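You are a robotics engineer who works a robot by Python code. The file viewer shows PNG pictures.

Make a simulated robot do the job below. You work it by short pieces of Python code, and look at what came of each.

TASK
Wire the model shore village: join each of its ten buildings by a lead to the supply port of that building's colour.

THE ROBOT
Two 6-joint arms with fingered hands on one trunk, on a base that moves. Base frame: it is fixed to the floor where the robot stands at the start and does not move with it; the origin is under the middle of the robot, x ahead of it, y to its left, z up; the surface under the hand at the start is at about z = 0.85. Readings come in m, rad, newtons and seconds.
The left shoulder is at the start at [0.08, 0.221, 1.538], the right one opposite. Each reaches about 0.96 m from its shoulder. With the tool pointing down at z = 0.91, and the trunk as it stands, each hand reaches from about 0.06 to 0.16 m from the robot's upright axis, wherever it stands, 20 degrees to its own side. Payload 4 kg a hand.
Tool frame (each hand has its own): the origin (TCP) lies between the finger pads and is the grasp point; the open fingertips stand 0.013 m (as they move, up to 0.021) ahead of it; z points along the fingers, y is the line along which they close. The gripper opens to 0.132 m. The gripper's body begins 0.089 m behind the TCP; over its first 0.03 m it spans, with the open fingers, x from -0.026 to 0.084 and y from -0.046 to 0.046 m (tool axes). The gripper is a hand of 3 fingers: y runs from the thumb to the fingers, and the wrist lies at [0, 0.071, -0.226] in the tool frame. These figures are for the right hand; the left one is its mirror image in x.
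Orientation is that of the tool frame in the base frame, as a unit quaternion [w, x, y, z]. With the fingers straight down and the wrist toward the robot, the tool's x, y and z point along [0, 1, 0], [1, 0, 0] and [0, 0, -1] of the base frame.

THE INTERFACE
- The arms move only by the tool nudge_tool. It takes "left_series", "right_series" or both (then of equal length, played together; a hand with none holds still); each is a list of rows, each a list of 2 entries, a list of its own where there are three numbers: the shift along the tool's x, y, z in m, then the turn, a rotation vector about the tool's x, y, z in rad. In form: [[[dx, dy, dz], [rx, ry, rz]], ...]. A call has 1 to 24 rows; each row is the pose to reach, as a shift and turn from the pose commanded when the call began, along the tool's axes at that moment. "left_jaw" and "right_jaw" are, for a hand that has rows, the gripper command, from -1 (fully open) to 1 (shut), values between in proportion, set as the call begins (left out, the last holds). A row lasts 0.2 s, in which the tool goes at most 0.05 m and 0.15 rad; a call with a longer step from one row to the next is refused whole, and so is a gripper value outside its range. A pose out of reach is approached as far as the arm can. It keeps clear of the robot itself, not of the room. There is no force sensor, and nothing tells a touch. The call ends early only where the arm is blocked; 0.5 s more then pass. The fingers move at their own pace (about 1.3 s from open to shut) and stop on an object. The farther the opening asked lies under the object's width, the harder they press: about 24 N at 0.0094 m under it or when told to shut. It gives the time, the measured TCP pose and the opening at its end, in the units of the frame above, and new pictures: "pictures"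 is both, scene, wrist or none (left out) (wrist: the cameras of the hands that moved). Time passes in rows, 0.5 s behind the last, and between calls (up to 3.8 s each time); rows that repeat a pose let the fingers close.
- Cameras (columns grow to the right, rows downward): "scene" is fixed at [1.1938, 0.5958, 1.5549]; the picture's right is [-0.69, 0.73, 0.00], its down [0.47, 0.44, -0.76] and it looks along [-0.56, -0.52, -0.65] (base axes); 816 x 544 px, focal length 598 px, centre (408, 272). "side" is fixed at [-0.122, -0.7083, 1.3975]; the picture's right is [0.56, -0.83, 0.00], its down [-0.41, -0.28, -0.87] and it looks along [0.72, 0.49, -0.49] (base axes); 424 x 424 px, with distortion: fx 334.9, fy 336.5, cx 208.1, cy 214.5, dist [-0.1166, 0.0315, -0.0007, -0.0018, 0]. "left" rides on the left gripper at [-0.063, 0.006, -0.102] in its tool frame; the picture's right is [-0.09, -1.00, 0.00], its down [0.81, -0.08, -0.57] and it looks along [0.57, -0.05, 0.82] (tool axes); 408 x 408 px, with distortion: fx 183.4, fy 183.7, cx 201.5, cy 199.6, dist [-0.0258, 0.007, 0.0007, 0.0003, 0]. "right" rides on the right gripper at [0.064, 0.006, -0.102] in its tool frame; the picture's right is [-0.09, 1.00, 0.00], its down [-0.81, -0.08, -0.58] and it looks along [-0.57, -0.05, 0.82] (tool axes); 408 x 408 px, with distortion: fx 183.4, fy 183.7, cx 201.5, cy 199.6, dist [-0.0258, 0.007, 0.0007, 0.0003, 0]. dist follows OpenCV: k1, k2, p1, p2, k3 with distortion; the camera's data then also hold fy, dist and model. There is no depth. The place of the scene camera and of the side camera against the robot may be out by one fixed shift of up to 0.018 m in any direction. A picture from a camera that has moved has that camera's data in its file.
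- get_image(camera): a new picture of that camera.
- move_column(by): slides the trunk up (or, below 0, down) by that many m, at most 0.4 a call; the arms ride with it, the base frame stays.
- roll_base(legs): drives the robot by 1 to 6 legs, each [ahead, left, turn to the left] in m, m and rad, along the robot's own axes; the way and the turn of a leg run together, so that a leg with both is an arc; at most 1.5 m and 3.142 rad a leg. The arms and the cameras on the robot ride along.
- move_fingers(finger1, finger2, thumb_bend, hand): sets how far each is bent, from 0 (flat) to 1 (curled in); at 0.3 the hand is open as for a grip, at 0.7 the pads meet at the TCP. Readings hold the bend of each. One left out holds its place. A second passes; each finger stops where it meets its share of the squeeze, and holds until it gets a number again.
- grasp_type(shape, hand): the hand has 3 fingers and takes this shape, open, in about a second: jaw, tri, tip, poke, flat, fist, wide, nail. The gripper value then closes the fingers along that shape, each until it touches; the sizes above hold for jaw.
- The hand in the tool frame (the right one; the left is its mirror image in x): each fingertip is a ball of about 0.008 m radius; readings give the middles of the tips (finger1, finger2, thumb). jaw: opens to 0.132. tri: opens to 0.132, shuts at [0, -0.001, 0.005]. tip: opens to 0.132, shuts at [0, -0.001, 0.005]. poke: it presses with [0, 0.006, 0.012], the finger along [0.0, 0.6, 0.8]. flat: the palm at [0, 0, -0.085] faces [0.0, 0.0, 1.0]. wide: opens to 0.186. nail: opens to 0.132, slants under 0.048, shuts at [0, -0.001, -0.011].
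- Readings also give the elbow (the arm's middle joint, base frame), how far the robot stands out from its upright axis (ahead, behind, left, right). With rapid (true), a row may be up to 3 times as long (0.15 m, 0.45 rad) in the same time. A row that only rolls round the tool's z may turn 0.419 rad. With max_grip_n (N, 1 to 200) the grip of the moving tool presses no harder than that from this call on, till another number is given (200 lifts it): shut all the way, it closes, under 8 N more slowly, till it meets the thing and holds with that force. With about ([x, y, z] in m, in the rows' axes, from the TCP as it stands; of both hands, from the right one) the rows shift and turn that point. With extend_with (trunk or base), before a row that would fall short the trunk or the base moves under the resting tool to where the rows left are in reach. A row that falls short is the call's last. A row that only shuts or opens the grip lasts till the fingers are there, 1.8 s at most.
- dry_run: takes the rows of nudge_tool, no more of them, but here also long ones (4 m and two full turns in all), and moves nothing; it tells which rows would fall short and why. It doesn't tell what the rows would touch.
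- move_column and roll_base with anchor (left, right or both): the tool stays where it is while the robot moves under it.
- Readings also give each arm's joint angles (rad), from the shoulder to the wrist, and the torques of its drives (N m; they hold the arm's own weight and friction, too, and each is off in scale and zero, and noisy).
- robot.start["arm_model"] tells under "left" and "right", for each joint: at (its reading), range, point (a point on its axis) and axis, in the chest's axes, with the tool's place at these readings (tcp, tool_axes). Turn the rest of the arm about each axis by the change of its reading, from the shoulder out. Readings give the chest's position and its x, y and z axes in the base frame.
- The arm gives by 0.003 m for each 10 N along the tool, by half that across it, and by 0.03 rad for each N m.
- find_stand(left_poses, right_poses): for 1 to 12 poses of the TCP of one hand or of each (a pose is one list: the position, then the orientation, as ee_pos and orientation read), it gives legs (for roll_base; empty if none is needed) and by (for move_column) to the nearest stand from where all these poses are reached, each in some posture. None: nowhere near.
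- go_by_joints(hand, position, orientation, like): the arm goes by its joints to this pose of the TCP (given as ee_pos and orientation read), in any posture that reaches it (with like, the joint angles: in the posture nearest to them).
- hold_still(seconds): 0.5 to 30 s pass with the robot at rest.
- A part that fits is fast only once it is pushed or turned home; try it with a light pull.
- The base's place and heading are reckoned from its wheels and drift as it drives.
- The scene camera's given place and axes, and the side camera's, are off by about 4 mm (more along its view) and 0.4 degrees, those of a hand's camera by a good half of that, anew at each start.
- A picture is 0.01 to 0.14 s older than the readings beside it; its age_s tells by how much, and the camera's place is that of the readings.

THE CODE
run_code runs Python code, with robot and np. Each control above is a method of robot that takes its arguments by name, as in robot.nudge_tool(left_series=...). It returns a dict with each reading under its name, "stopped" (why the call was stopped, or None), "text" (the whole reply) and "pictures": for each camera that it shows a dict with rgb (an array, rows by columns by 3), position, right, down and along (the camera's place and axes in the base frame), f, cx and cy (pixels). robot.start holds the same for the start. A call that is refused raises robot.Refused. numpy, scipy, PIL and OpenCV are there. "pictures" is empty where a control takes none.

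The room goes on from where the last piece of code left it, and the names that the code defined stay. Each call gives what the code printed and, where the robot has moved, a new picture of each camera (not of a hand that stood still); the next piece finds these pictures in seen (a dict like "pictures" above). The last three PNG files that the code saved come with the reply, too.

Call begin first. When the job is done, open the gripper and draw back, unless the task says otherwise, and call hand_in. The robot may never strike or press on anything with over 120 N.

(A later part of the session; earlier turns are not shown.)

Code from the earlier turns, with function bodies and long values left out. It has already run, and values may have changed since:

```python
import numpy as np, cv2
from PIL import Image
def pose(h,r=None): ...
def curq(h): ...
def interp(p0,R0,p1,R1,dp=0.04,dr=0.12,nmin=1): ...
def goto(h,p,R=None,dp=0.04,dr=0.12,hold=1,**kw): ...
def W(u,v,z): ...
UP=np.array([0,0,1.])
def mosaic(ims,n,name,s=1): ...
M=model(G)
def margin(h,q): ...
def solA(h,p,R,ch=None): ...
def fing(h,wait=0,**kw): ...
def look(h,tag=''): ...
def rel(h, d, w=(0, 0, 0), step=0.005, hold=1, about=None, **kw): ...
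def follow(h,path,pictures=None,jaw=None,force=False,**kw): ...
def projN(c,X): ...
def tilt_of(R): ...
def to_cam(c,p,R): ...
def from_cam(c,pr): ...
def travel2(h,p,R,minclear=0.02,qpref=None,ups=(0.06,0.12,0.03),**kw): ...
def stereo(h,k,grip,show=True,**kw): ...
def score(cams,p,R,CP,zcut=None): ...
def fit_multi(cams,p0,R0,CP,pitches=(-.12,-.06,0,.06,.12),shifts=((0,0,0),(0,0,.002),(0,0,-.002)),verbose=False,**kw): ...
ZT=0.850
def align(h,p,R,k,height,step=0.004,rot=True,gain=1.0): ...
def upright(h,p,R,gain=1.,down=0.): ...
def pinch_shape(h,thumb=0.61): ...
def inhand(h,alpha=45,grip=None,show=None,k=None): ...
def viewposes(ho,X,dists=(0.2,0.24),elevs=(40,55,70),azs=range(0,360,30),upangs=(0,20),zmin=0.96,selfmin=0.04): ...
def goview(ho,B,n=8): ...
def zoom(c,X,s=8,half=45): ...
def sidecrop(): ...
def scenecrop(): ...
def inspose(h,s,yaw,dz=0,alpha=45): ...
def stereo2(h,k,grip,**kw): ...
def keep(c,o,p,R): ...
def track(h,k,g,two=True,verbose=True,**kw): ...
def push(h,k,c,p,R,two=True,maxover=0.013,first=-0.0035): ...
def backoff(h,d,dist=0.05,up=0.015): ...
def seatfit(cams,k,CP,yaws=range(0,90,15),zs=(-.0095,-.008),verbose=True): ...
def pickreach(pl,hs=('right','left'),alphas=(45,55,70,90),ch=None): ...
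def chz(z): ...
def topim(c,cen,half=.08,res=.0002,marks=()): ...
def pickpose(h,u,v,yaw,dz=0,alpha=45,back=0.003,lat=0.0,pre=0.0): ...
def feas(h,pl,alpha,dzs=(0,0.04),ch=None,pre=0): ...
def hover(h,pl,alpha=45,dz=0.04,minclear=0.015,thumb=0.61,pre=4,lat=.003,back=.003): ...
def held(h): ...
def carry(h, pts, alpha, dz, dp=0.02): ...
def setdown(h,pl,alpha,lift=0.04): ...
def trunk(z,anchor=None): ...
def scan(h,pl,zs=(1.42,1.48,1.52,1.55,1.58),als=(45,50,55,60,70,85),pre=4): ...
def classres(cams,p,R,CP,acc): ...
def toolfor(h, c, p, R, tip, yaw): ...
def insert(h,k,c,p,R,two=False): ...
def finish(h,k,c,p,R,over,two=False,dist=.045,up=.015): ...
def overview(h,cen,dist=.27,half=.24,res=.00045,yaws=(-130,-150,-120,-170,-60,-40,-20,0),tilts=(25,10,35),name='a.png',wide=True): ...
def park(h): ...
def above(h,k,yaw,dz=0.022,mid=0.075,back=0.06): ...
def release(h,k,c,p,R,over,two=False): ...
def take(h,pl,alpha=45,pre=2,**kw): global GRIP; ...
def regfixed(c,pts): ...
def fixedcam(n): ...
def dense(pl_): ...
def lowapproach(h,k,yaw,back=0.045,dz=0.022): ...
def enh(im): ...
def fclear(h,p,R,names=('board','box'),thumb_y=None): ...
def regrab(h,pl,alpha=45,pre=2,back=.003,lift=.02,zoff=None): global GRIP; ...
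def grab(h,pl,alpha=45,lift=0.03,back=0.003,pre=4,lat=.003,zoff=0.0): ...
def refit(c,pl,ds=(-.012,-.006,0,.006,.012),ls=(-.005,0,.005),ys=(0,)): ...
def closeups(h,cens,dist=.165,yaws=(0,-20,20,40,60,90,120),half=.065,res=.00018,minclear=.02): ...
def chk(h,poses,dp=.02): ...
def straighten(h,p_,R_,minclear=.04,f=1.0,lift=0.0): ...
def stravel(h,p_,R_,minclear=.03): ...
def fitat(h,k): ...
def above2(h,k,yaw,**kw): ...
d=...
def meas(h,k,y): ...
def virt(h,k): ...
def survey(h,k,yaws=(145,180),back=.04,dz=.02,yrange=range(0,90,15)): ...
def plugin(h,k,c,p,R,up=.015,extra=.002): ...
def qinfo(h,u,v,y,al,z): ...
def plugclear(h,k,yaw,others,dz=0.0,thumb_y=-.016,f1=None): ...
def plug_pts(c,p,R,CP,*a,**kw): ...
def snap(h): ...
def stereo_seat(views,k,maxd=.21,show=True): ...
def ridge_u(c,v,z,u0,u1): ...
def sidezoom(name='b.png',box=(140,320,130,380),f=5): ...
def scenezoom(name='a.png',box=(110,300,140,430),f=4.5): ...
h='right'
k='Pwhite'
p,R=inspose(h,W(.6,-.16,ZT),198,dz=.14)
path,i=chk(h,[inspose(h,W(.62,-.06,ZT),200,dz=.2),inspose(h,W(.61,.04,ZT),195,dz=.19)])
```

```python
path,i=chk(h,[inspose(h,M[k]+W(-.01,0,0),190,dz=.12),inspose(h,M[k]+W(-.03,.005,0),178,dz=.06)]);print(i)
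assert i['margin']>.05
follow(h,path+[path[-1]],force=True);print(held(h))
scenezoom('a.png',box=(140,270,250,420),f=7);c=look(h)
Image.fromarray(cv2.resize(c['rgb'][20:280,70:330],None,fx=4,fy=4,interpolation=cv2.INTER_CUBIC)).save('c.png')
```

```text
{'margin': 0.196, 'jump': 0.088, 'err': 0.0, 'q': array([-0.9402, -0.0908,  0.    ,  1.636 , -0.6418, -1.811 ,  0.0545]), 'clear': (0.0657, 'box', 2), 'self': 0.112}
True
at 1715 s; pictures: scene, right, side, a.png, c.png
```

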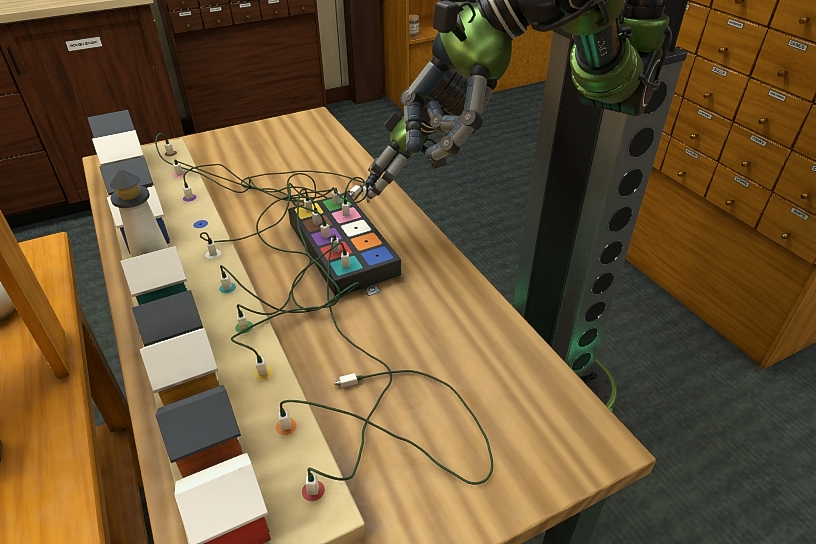

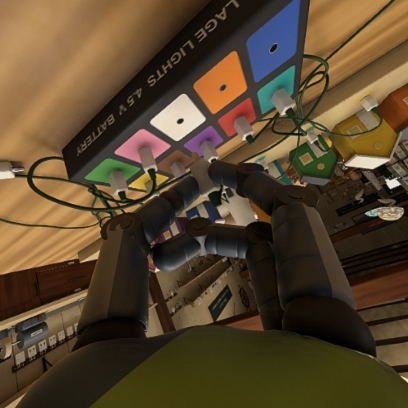

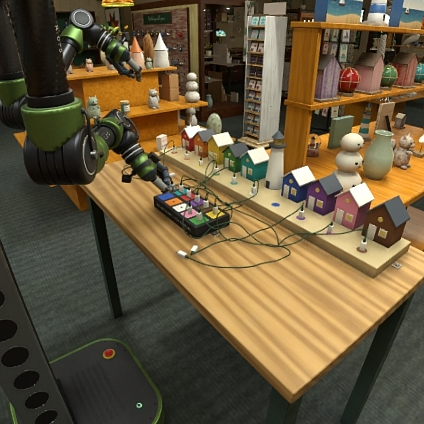

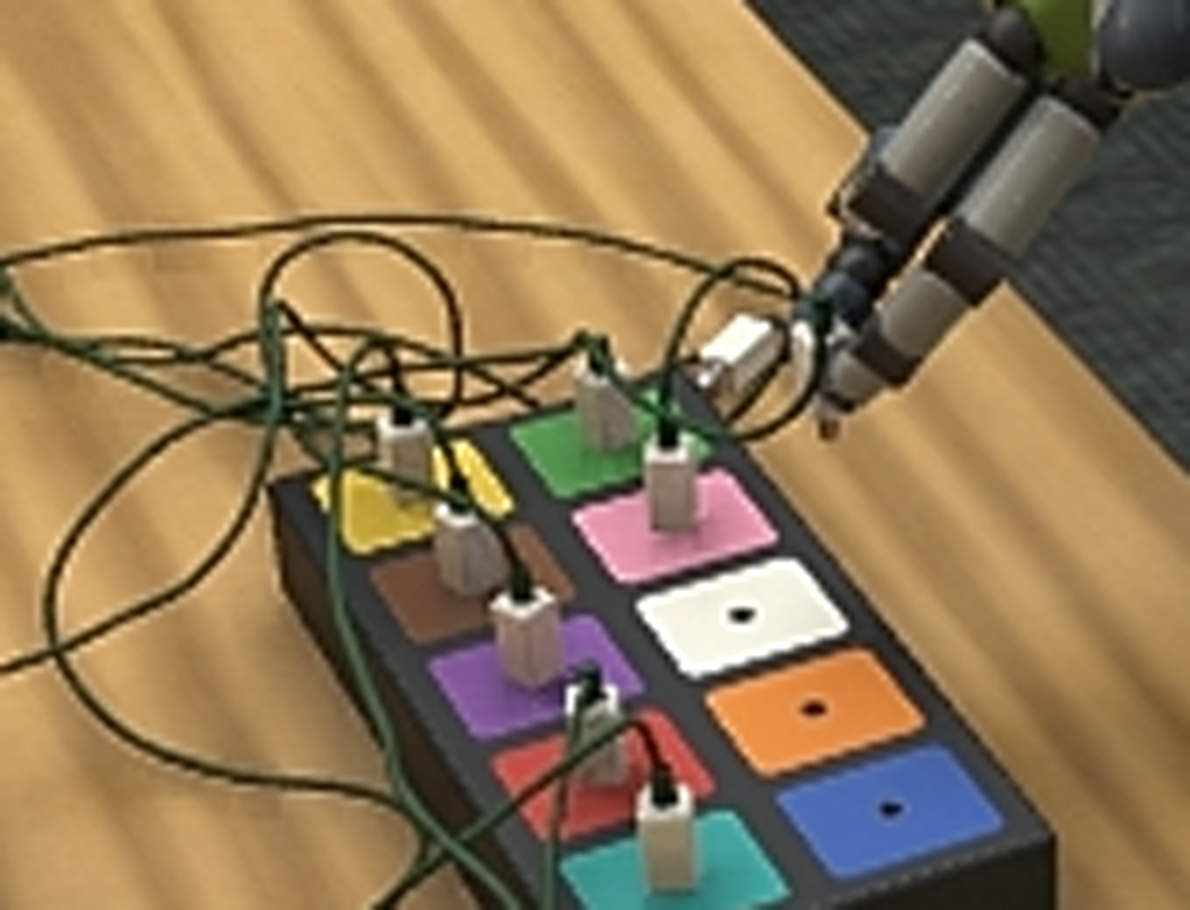

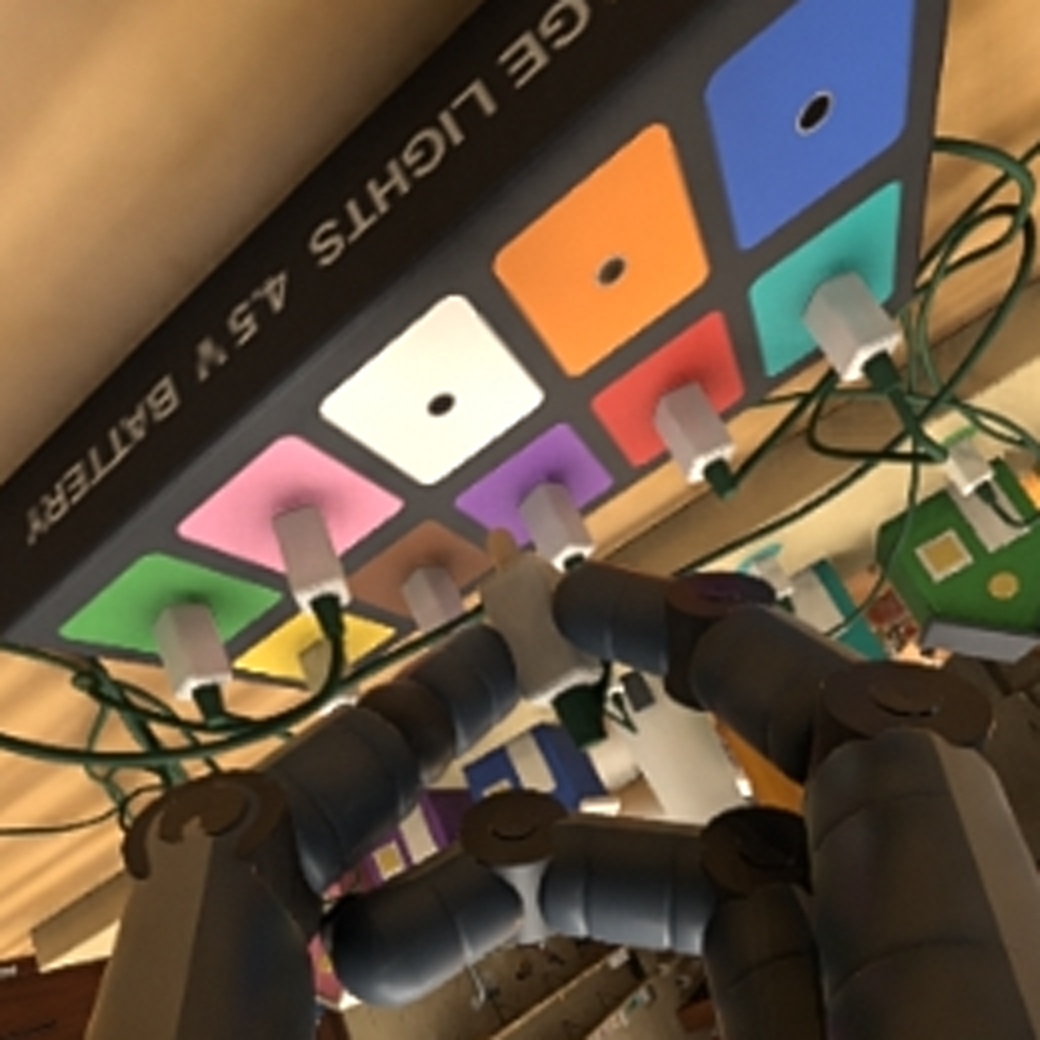

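```python
path,i=chk(h,[inspose(h,M[k]+W(-.02,0,0),176,dz=.035),inspose(h,M[k]+W(-.003,0,0),175,dz=.021)]);print(i)
assert i['margin']>.05
follow(h,path+[path[-1]],force=True)
c,p,R,inf=fitat(h,k);scenezoom('b.png',box=(140,270,250,420),f=7)
```

```text
{'margin': 0.224, 'jump': 0.066, 'err': 0.0, 'q': array([-0.8763, -0.0168,  0.    ,  1.4424, -0.6311, -1.7079,  0.1174]), 'clear': (0.0267, 'box', 2), 'self': 0.12}
inhand [ 0.0006  0.0002 -0.0003 -0.0363  0.0192  0.008 ] score 0.72 [99] tilt [-0.1562  1.2498]
tip [ 1.4895  1.7043 12.9092] from pick fit [ 0.7108  2.0236 13.5245] [-1.2643  1.6947]
at 1717 s; pictures: scene, right, side, a.png, b.png
```

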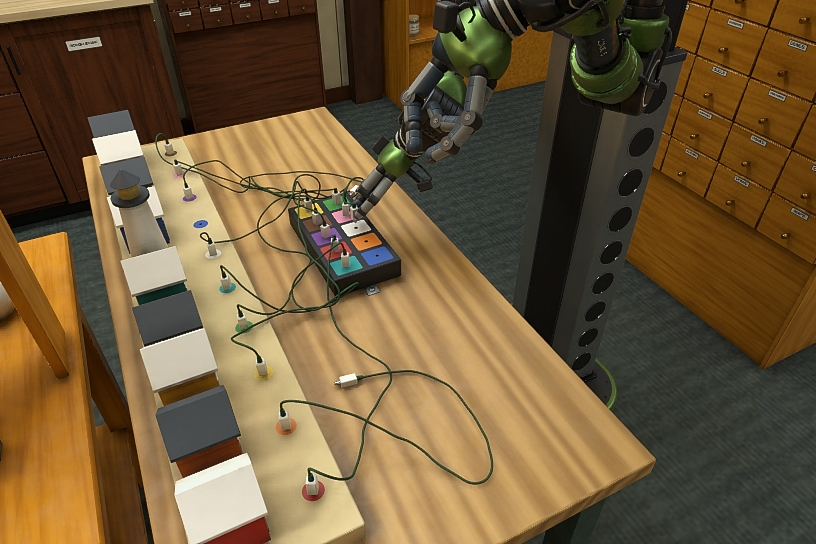

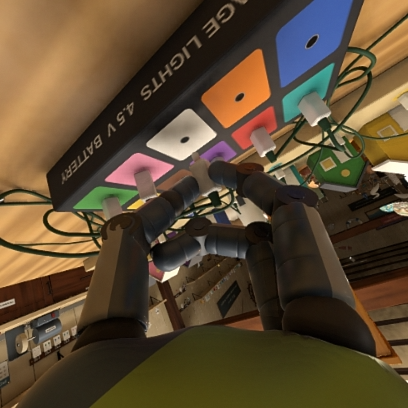

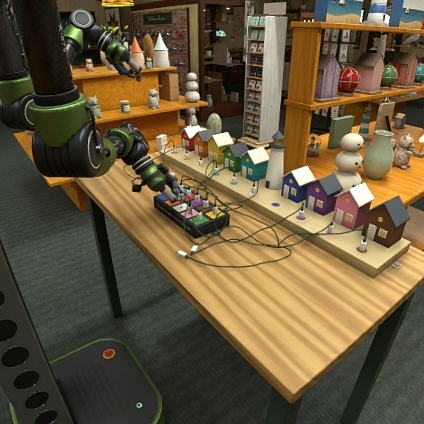

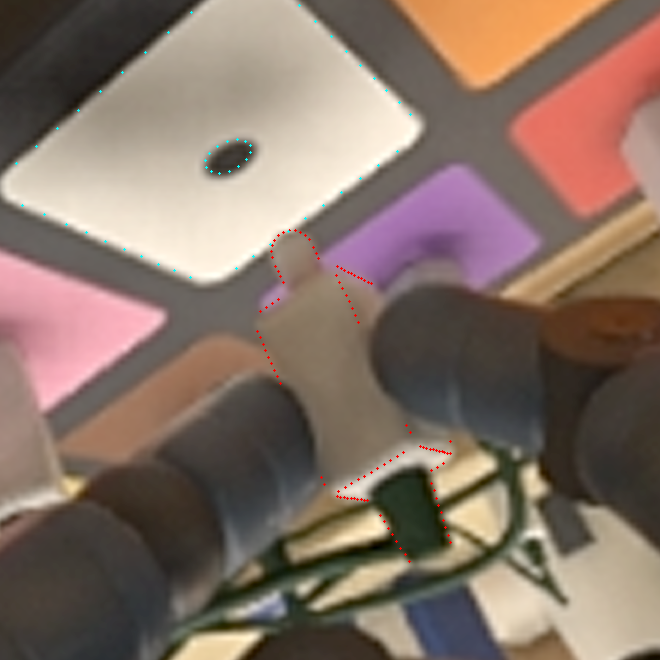

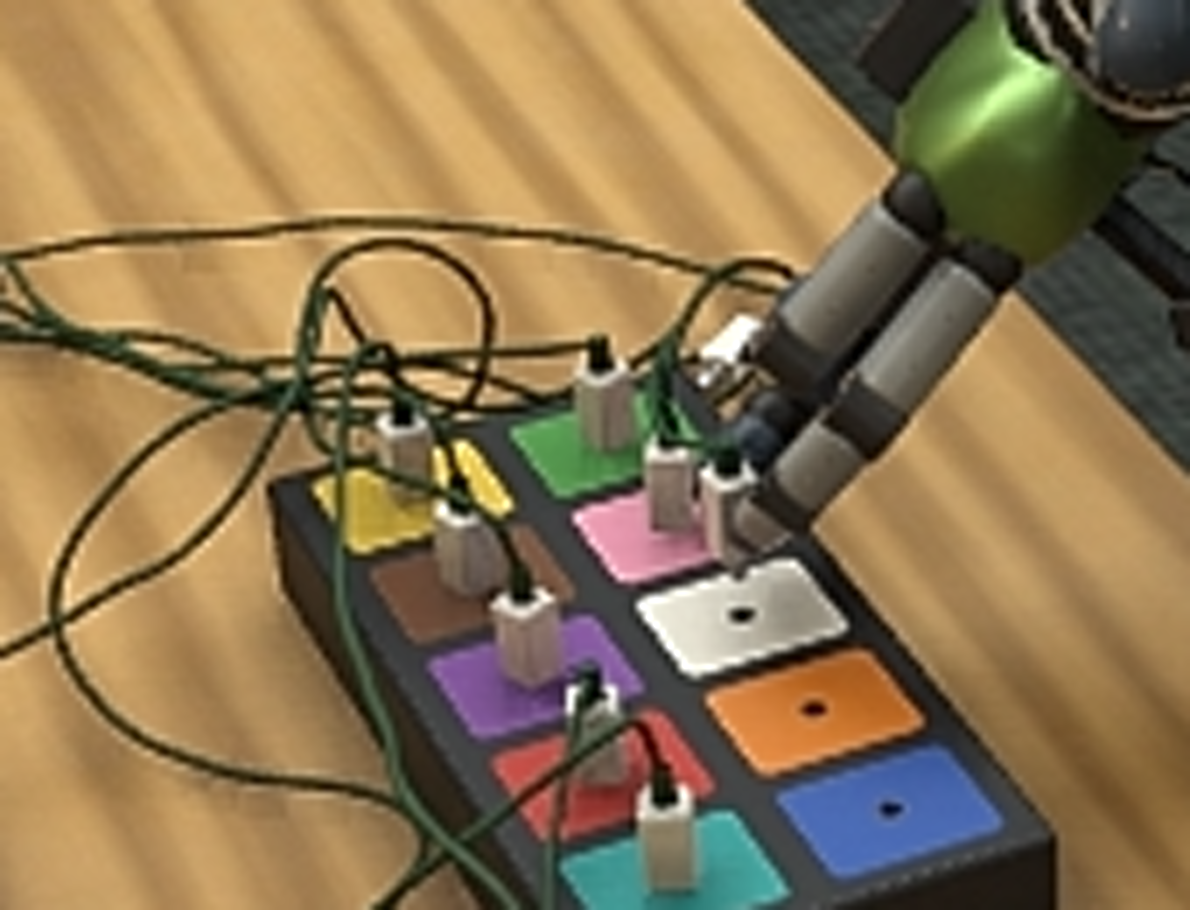

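```python
ok,c,p,R,over=plugin(h,k,c,p,R,up=.008);print(ok,over);scenezoom('c.png',box=(140,270,250,420),f=7)
```

```text
tip [-0.56  0.21  5.84] tilt [0.2 0.3] dx [-0.  -0.1  0.   1.5  0.2  0.1] rms 0.25 tq [10.59  5.39 -1.06  0.19]
tip [0.75 0.88 2.5 ] tilt [0.8 0.1] dx [-0.1 -0.1 -0.   0.5  0.6  0.2] rms 0.25 tq [ 9.52  5.54 -0.93  0.14]
tip [ 0.1  -0.84  1.32] tilt [0.7 0. ] dx [ 0.   0.  -0.  -0.2 -0.1  0. ] rms 0.30 tq [ 9.47  5.77 -0.95  0.19]
tip [ 1.01 -0.17 -2.24] tilt [ 4.7 -1.5] dx [-0.6 -0.4 -0.   0.4  4.   1.6] rms 0.20 tq [ 8.64  5.03 -0.48  0.26]
tip [ 1.22 -0.23 -3.44] tilt [ 2.6 -1.5] dx [-0.2 -0.1  0.   0.2 -2.2  0.1] rms 0.23 tq [ 8.84  3.26 -0.24  0.36]
tip [ 1.29 -0.19 -4.57] tilt [ 0.6 -2.7] dx [-0.5 -0.4  0.   0.5 -2.   1.2] rms 0.23 tq [8.   2.64 0.1  0.4 ]
tip [ 2.13 -0.9  -7.87] tilt [ 2.  -3.7] dx [-0.4 -0.5 -0.1  0.8  1.5  1. ] rms 0.40 tq [ 8.04  2.19 -0.04  0.32]
tip [ 1.34 -0.47 -9.16] tilt [-1.1 -1.8] dx [-0.3  0.  -0.1 -0.5 -3.2 -1.8] rms 0.35 tq [ 6.77  1.87 -0.1   0.46]
seated 6.3
tip [ 1.82 -0.35 -9.52] tilt [ 1.5 -1. ] dx [-0.9 -0.3  0.   2.4  2.5 -0.8] rms 0.29 tq [5.91 1.75 0.41 0.6 ]
Pwhite tip [ 0.08  0.25 -9.29] tilt [-0.1  0.2] score 0.79 [-9.3, -9.3, -9.3, -9.3]
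[0.5948 0.0923 0.9117] f1 [0.6003 0.1175 0.9076] [0.0123 0.0223 0.0058] [ 2.47 10.16  5.33 -0.86  0.25  0.1 ]
Pwhite tip [ 0.71 -0.27 -9.01] tilt [ 2.5 -0.9] score 0.88 [-9.0, -9.2, -9.0, -9.3]
True 0.007977969460980101
at 1728 s; pictures: scene, right, side, a.png, b.png, c.png
```

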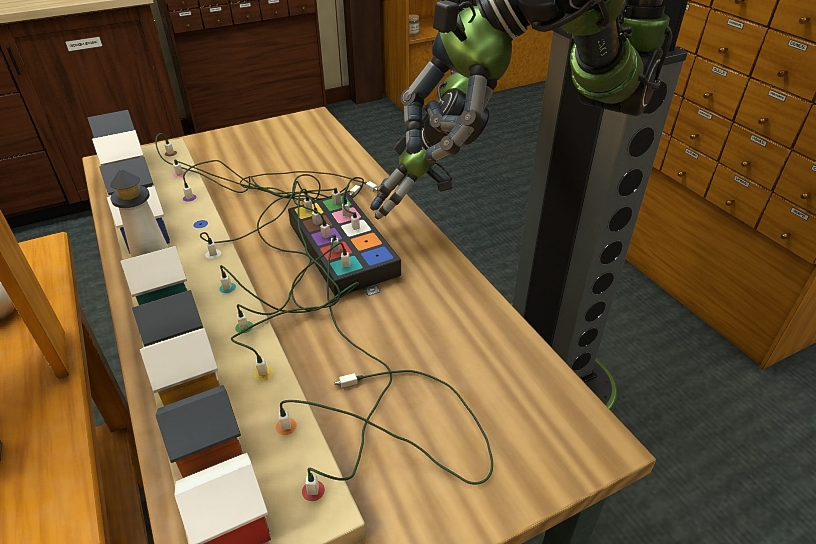

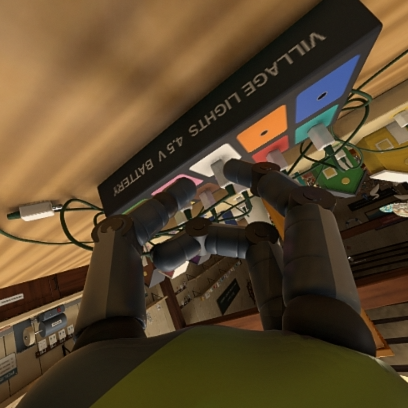

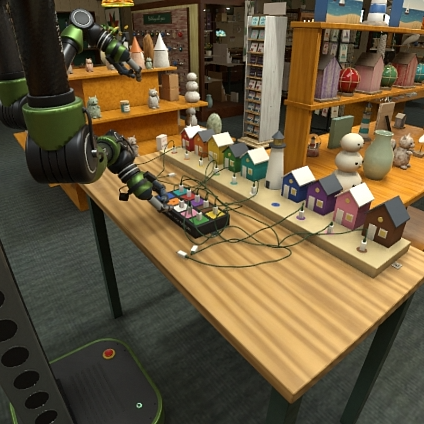

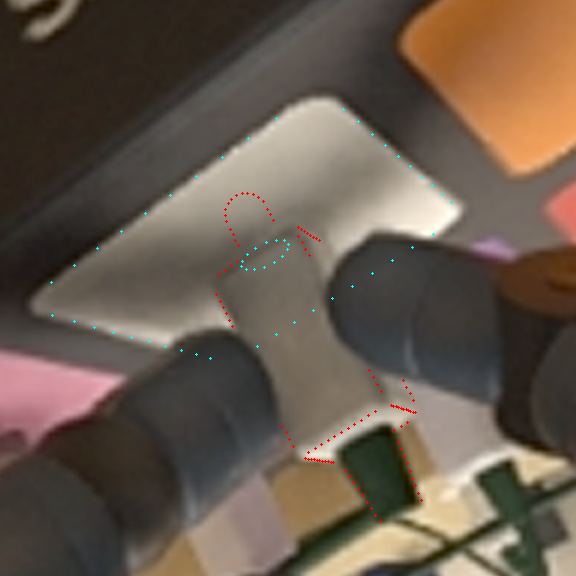

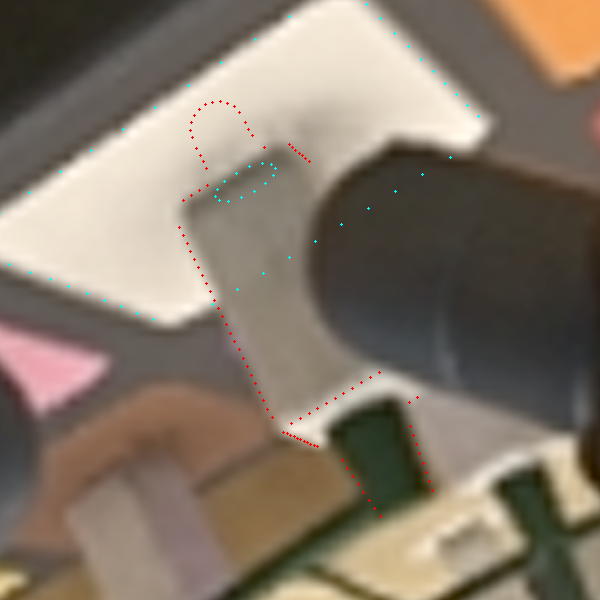

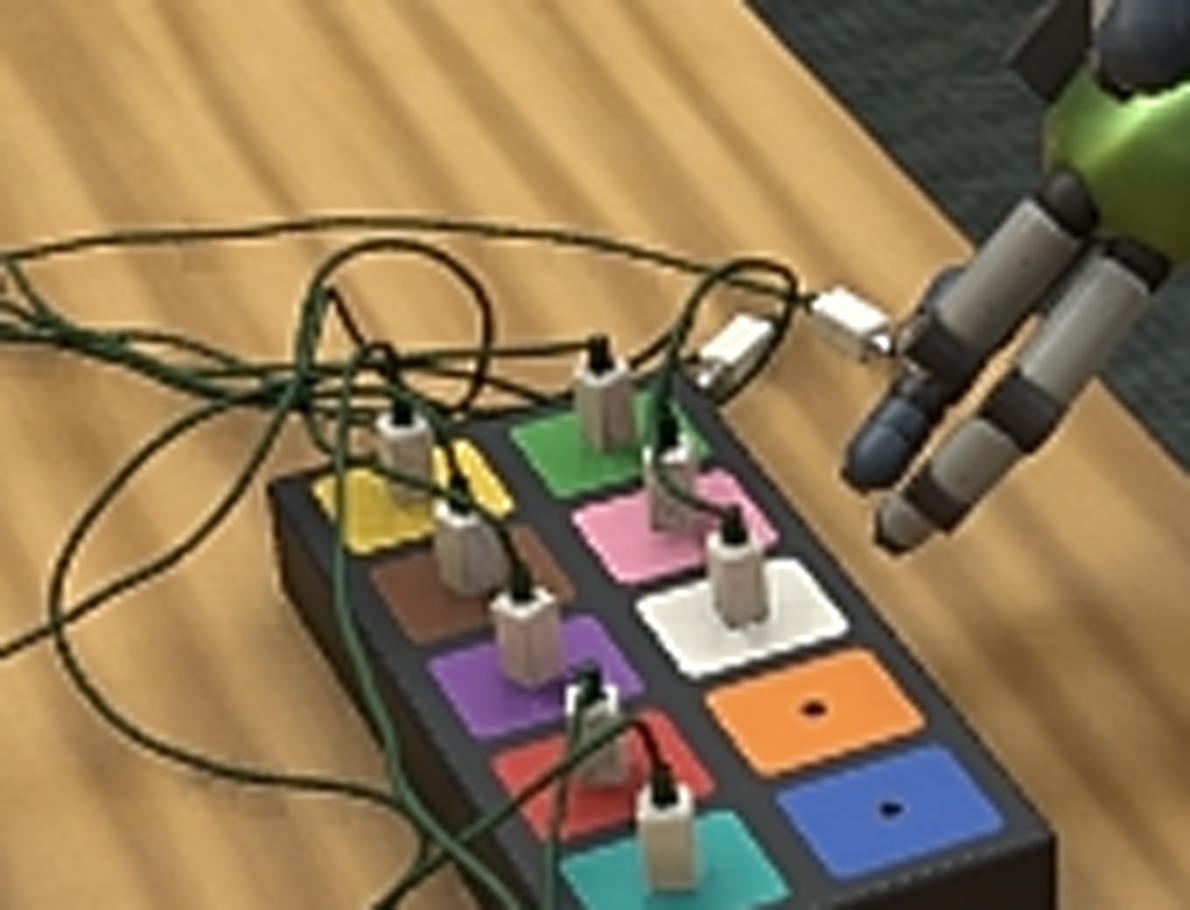

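```python
def survpose(h,k,y,back=.06,dz=.025):
    p,R=inspose(h,M[k],y,dz=dz);dd=R[:,2].copy();dd[2]=0;dd/=np.linalg.norm(dd);return p-dd*back,R
rel(h,-d*.015+UP*.012,step=.01);fing(h,finger1=.5,thumb_bend=.5)
V=[]
for kk,y in (('Pwhite',180),('Pwhite',205),('Ppink',200),('Ppink',180)):
    P=survpose(h,kk,y,back=.07,dz=.035);path,i=chk(h,[P]);print(i['margin'],i['clear'],i['self'])
    if i['margin']>.05 and i['clear'][0]>.015 and i['self']>.02: follow(h,path+[path[-1]],force=True);V.append(snap(h))
ims=[]
for kk in('Pwhite','Ppink','Pgreen'): ims+=stereo_seat(V,kk)[:4]
mosaic(ims,4,'a.png')
```

```text
0.226 (0.0334, 'box', 2) 0.098
0.294 (0.0338, 'box', 2) 0.11
0.648 (0.0353, 'box', 2) 0.18
0.29 (0.0393, 'box', 2) 0.136
Pwhite   views 3 tip [ 0.96  0.27 -9.42] tilt [1.5 0.8] score 0.85 [-9.4, -9.4, -9.4, -9.6]
Ppink    views 3 tip [ 0.83  0.54 -8.65] tilt [3.4 3.2] score 0.79 [-8.7, -8.7, -8.6, -8.6]
Pgreen   views 2 tip [ 0.06  0.27 -9.14] tilt [-0.7  0.2] score 0.70 [-9.1, -9.2, -9.3, -9.3]
at 1735 s; pictures: scene, right, side, a.png
```

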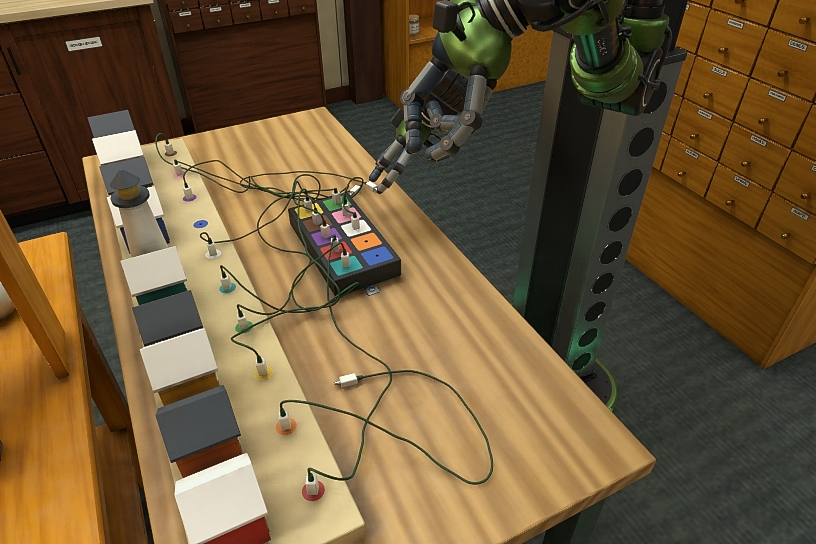

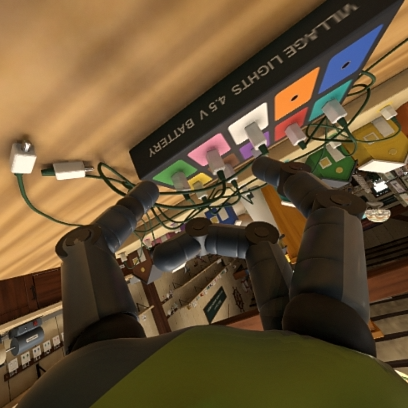

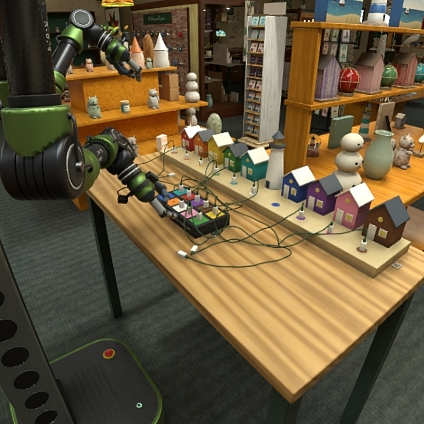

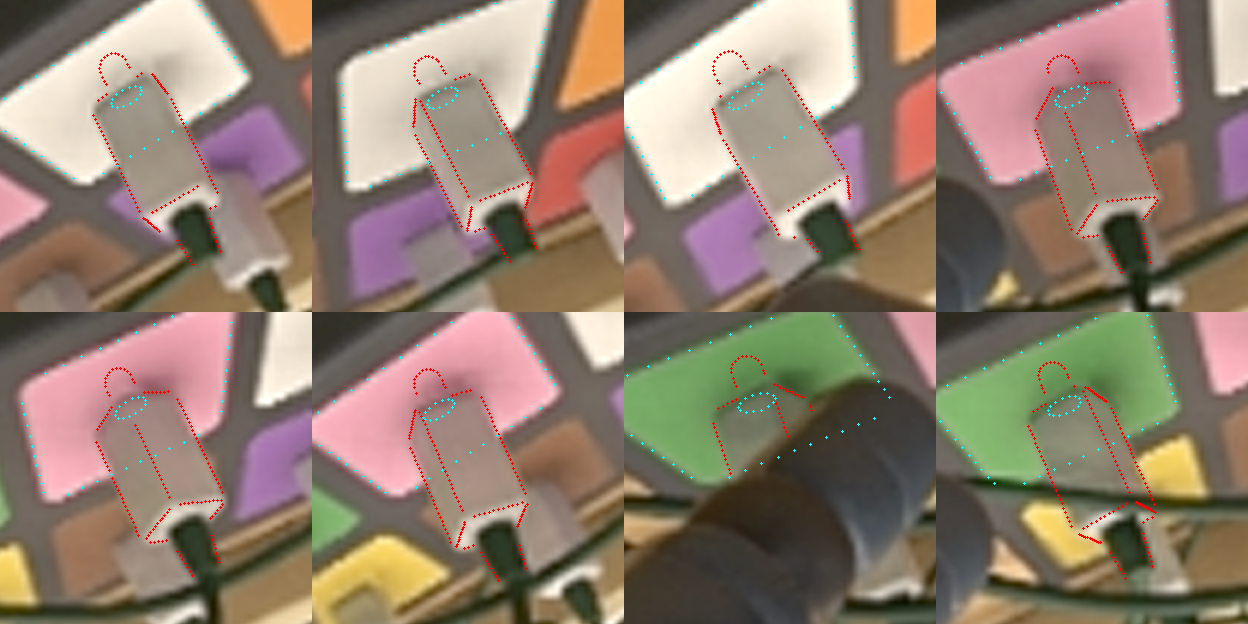

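```python
path,i=chk(h,[(pose(h)[0]+W(0,0,.09),interp(*pose(h),*inspose(h,M['Ppink'],205,dz=.1),.02,.1)[-1][1])]);print(i)
follow(h,path+[path[-1]],force=True)
park('right')
h='left';trunk(1.52)
plE=np.array([0.7496,0.4112,-11.5])
scan(h,plE,zs=(1.45,1.48,1.52,1.55),als=(45,46,50),pre=2)
p,R=pickpose(h,*plE,dz=.1,alpha=46);travel2(h,p,R,minclear=.05,qpref=solA(h,p,R))
c=look(h);pl,n,e=refit(c,plE,ys=(-10,0,10));print(pl,n,e)
```

```text
{'margin': 0.328, 'jump': 0.127, 'err': 0.0, 'q': array([-0.788 , -0.4509,  0.    ,  2.1203, -0.6722, -1.5167, -0.5126]), 'clear': (0.0586, 'box', 2), 'self': 0.142}
1.45 [0.66, 0.66, 0.64]
1.48 [0.69, 0.69, 0.68]
1.52 [0.73, 0.73, 0.73]
1.55 [0.76, 0.76, 0.76]
[ 0.7417  0.411  -9.2381] 38 0.08656479574326087
at 1748 s; pictures: scene, right, left, side
```

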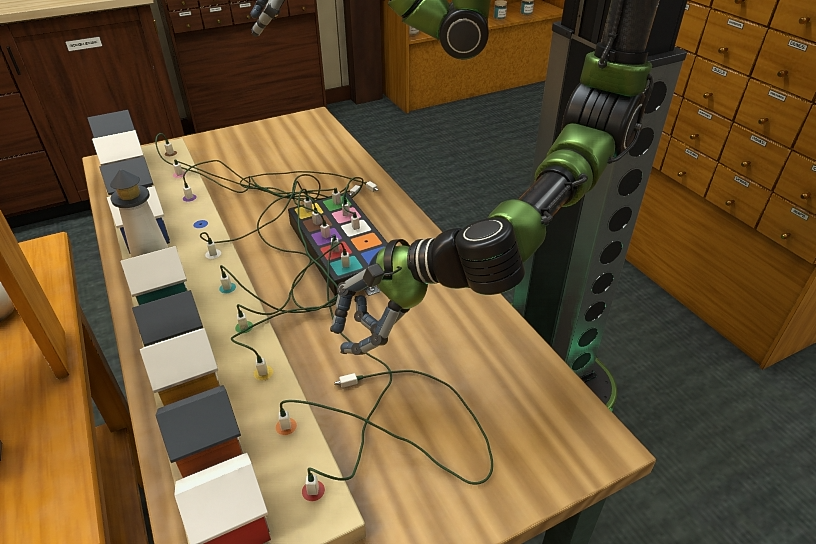

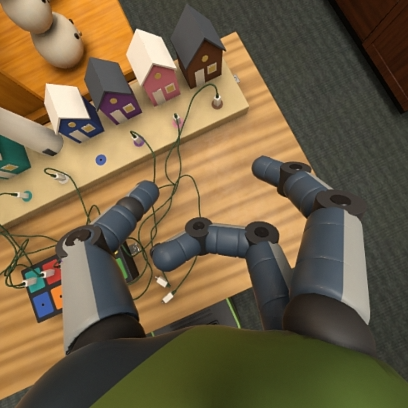

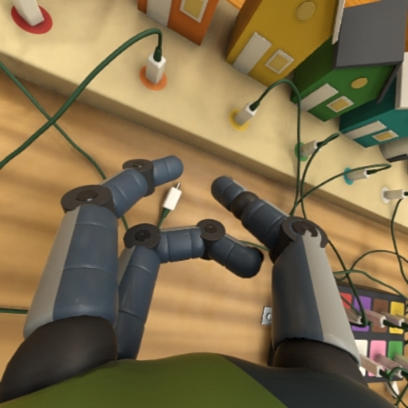

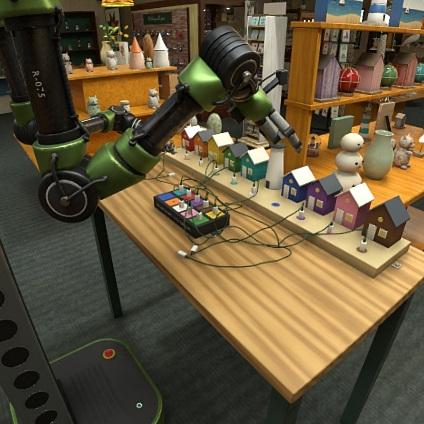

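```python
take(h,pl,alpha=46,pre=2)
k='Porange'
for y in (140,150,160,170,180): print(y,plugclear(h,k,y,['Pwhite','Ppurple','Pred','Pteal']),[[ (lambda q: None if q is None else round(float(margin(h,q)),2))(solA(h,*inspose(h,M[k],y,dz=dz),chz(z))) for dz in (0,.05,.15)] for z in (1.52,1.58)])
```

```text
hover fit [ 0.7419  0.4108 -8.8026] 27 0.12
near fit [ 0.7419  0.412  -8.348 ] 37 0.11
last move [-0.3 -3.4 -6.5] cam-tcp [ 0.4  0.2 -0.3]
grip [-0.0116, 0.0106, 0.004] [0.0009, -0.0113, 0.0051] 0.0098
inhand [ 0.0004  0.0003 -0.001  -0.0067 -0.0096 -0.0383] score 0.81 [102] tilt [ 56.2795 -10.7282]
140 {'Pwhite': 15.0, 'Ppurple': 61.3, 'Pred': 34.1, 'Pteal': 38.5} [[0.73, 0.59, 0.32], [0.66, 0.72, 0.47]]
150 {'Pwhite': 10.2, 'Ppurple': 57.4, 'Pred': 36.9, 'Pteal': 43.2} [[0.75, 0.6, 0.34], [0.67, 0.74, 0.49]]
160 {'Pwhite': 5.0, 'Ppurple': 53.5, 'Pred': 39.8, 'Pteal': 46.2} [[0.63, 0.51, 0.28], [0.62, 0.65, 0.42]]
170 {'Pwhite': 0.8, 'Ppurple': 49.7, 'Pred': 42.8, 'Pteal': 48.3} [[0.47, 0.36, 0.13], [0.53, 0.49, 0.27]]
180 {'Pwhite': -1.6, 'Ppurple': 45.7, 'Pred': 44.9, 'Pteal': 50.8} [[0.33, 0.22, -0.0], [0.38, 0.35, 0.13]]
at 1758 s; pictures: scene, left, side, c.png
```

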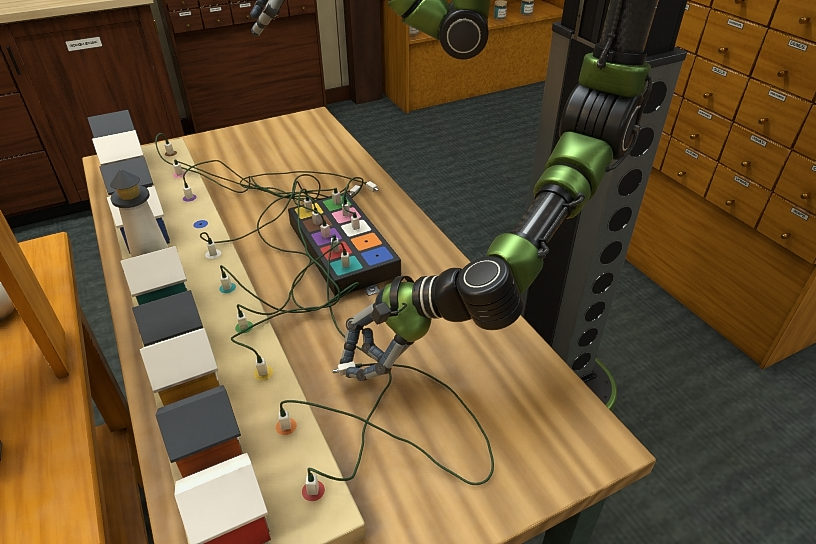

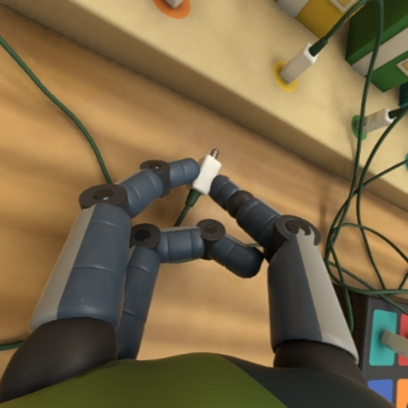

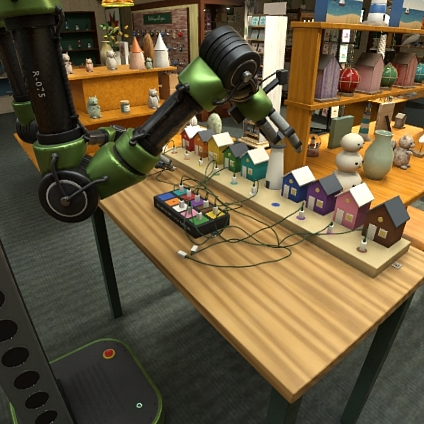

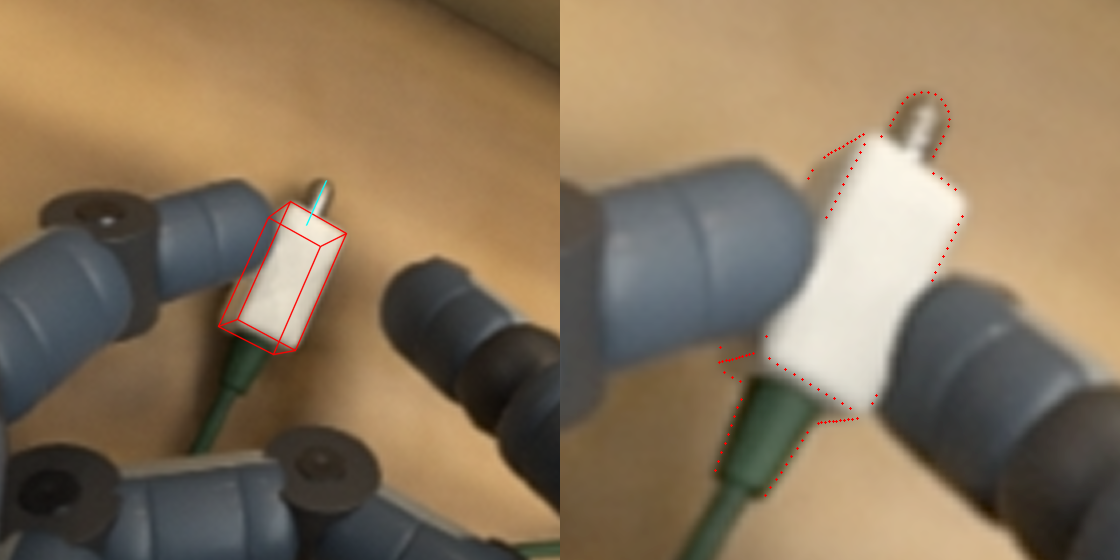

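```python
goto(h,pose(h)[0]+W(-.02,0,.14),dp=.03);trunk(1.56)
stravel(h,*inspose(h,W(.69,.30,ZT),150,dz=.27));print(held(h),curq(h))
scenezoom('a.png',box=(120,500,180,520),f=3)
```

```text
True [ 0.002 -0.084  0.     2.204 -0.293 -1.489 -1.464]
at 1768 s; pictures: scene, right, left, side, a.png
```

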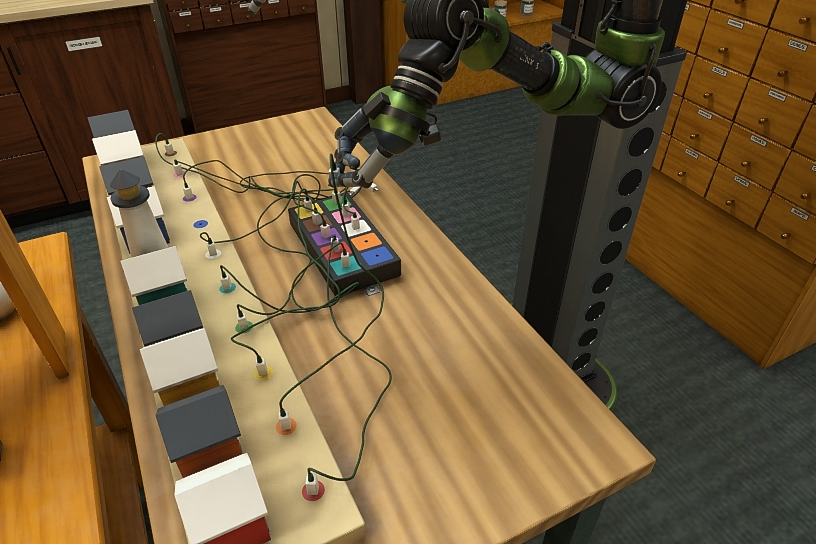

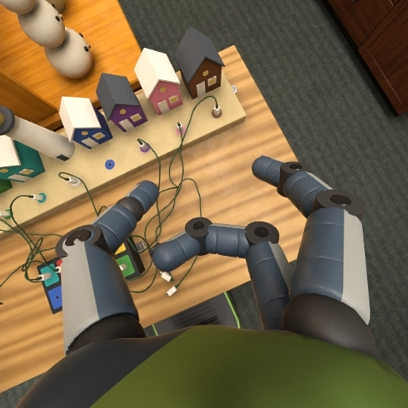

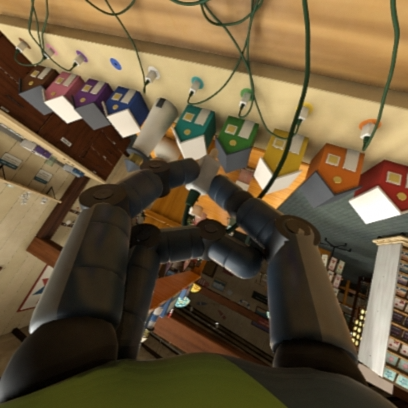

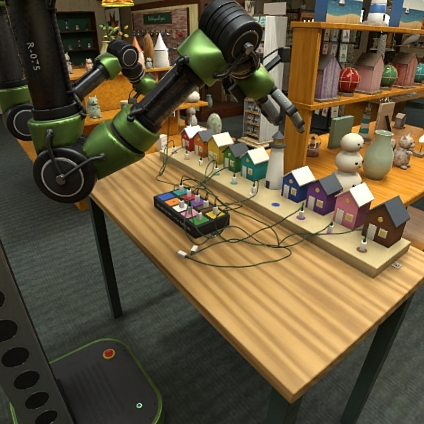

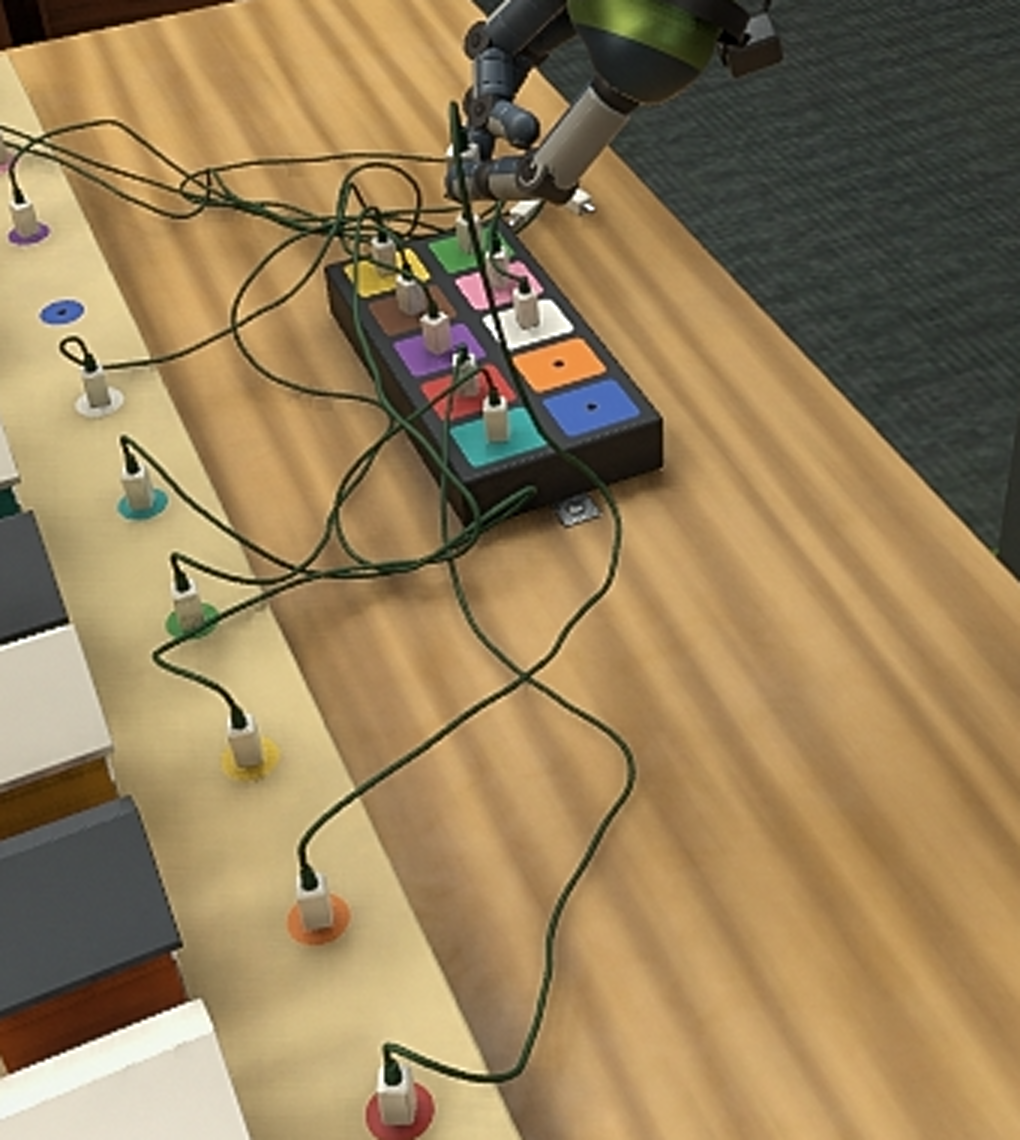

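```python
path,i=chk(h,[inspose(h,W(.72,.15,ZT),150,dz=.26),inspose(h,W(.68,.10,ZT),150,dz=.19),inspose(h,M[k]+W(.01,-.01,0),150,dz=.085),inspose(h,M[k],150,dz=.021)]);print(i)
assert i['margin']>.05
follow(h,path+[path[-1]],force=True)
c,p,R,inf=fitat(h,k);scenezoom('b.png',box=(170,360,250,450),f=5.5)
```

```text
{'margin': np.float64(0.377), 'jump': 0.056, 'err': 0.0, 'q': array([-0.5904, -0.2795,  0.    ,  1.7527, -0.644 , -1.1755, -0.6363]), 'clear': (0.0266, 'box', 2), 'self': 0.217}
inhand [-0.0001  0.0003  0.0004  0.0335  0.0258  0.007 ] score 0.73 [91] tilt [-0.4401 -0.1823]
tip [ 3.6579 -4.5247 11.7604] from pick fit [ 3.7497 -3.8882 11.6274] [-1.4144  0.9955]
at 1775 s; pictures: scene, left, side, a.png, b.png
```

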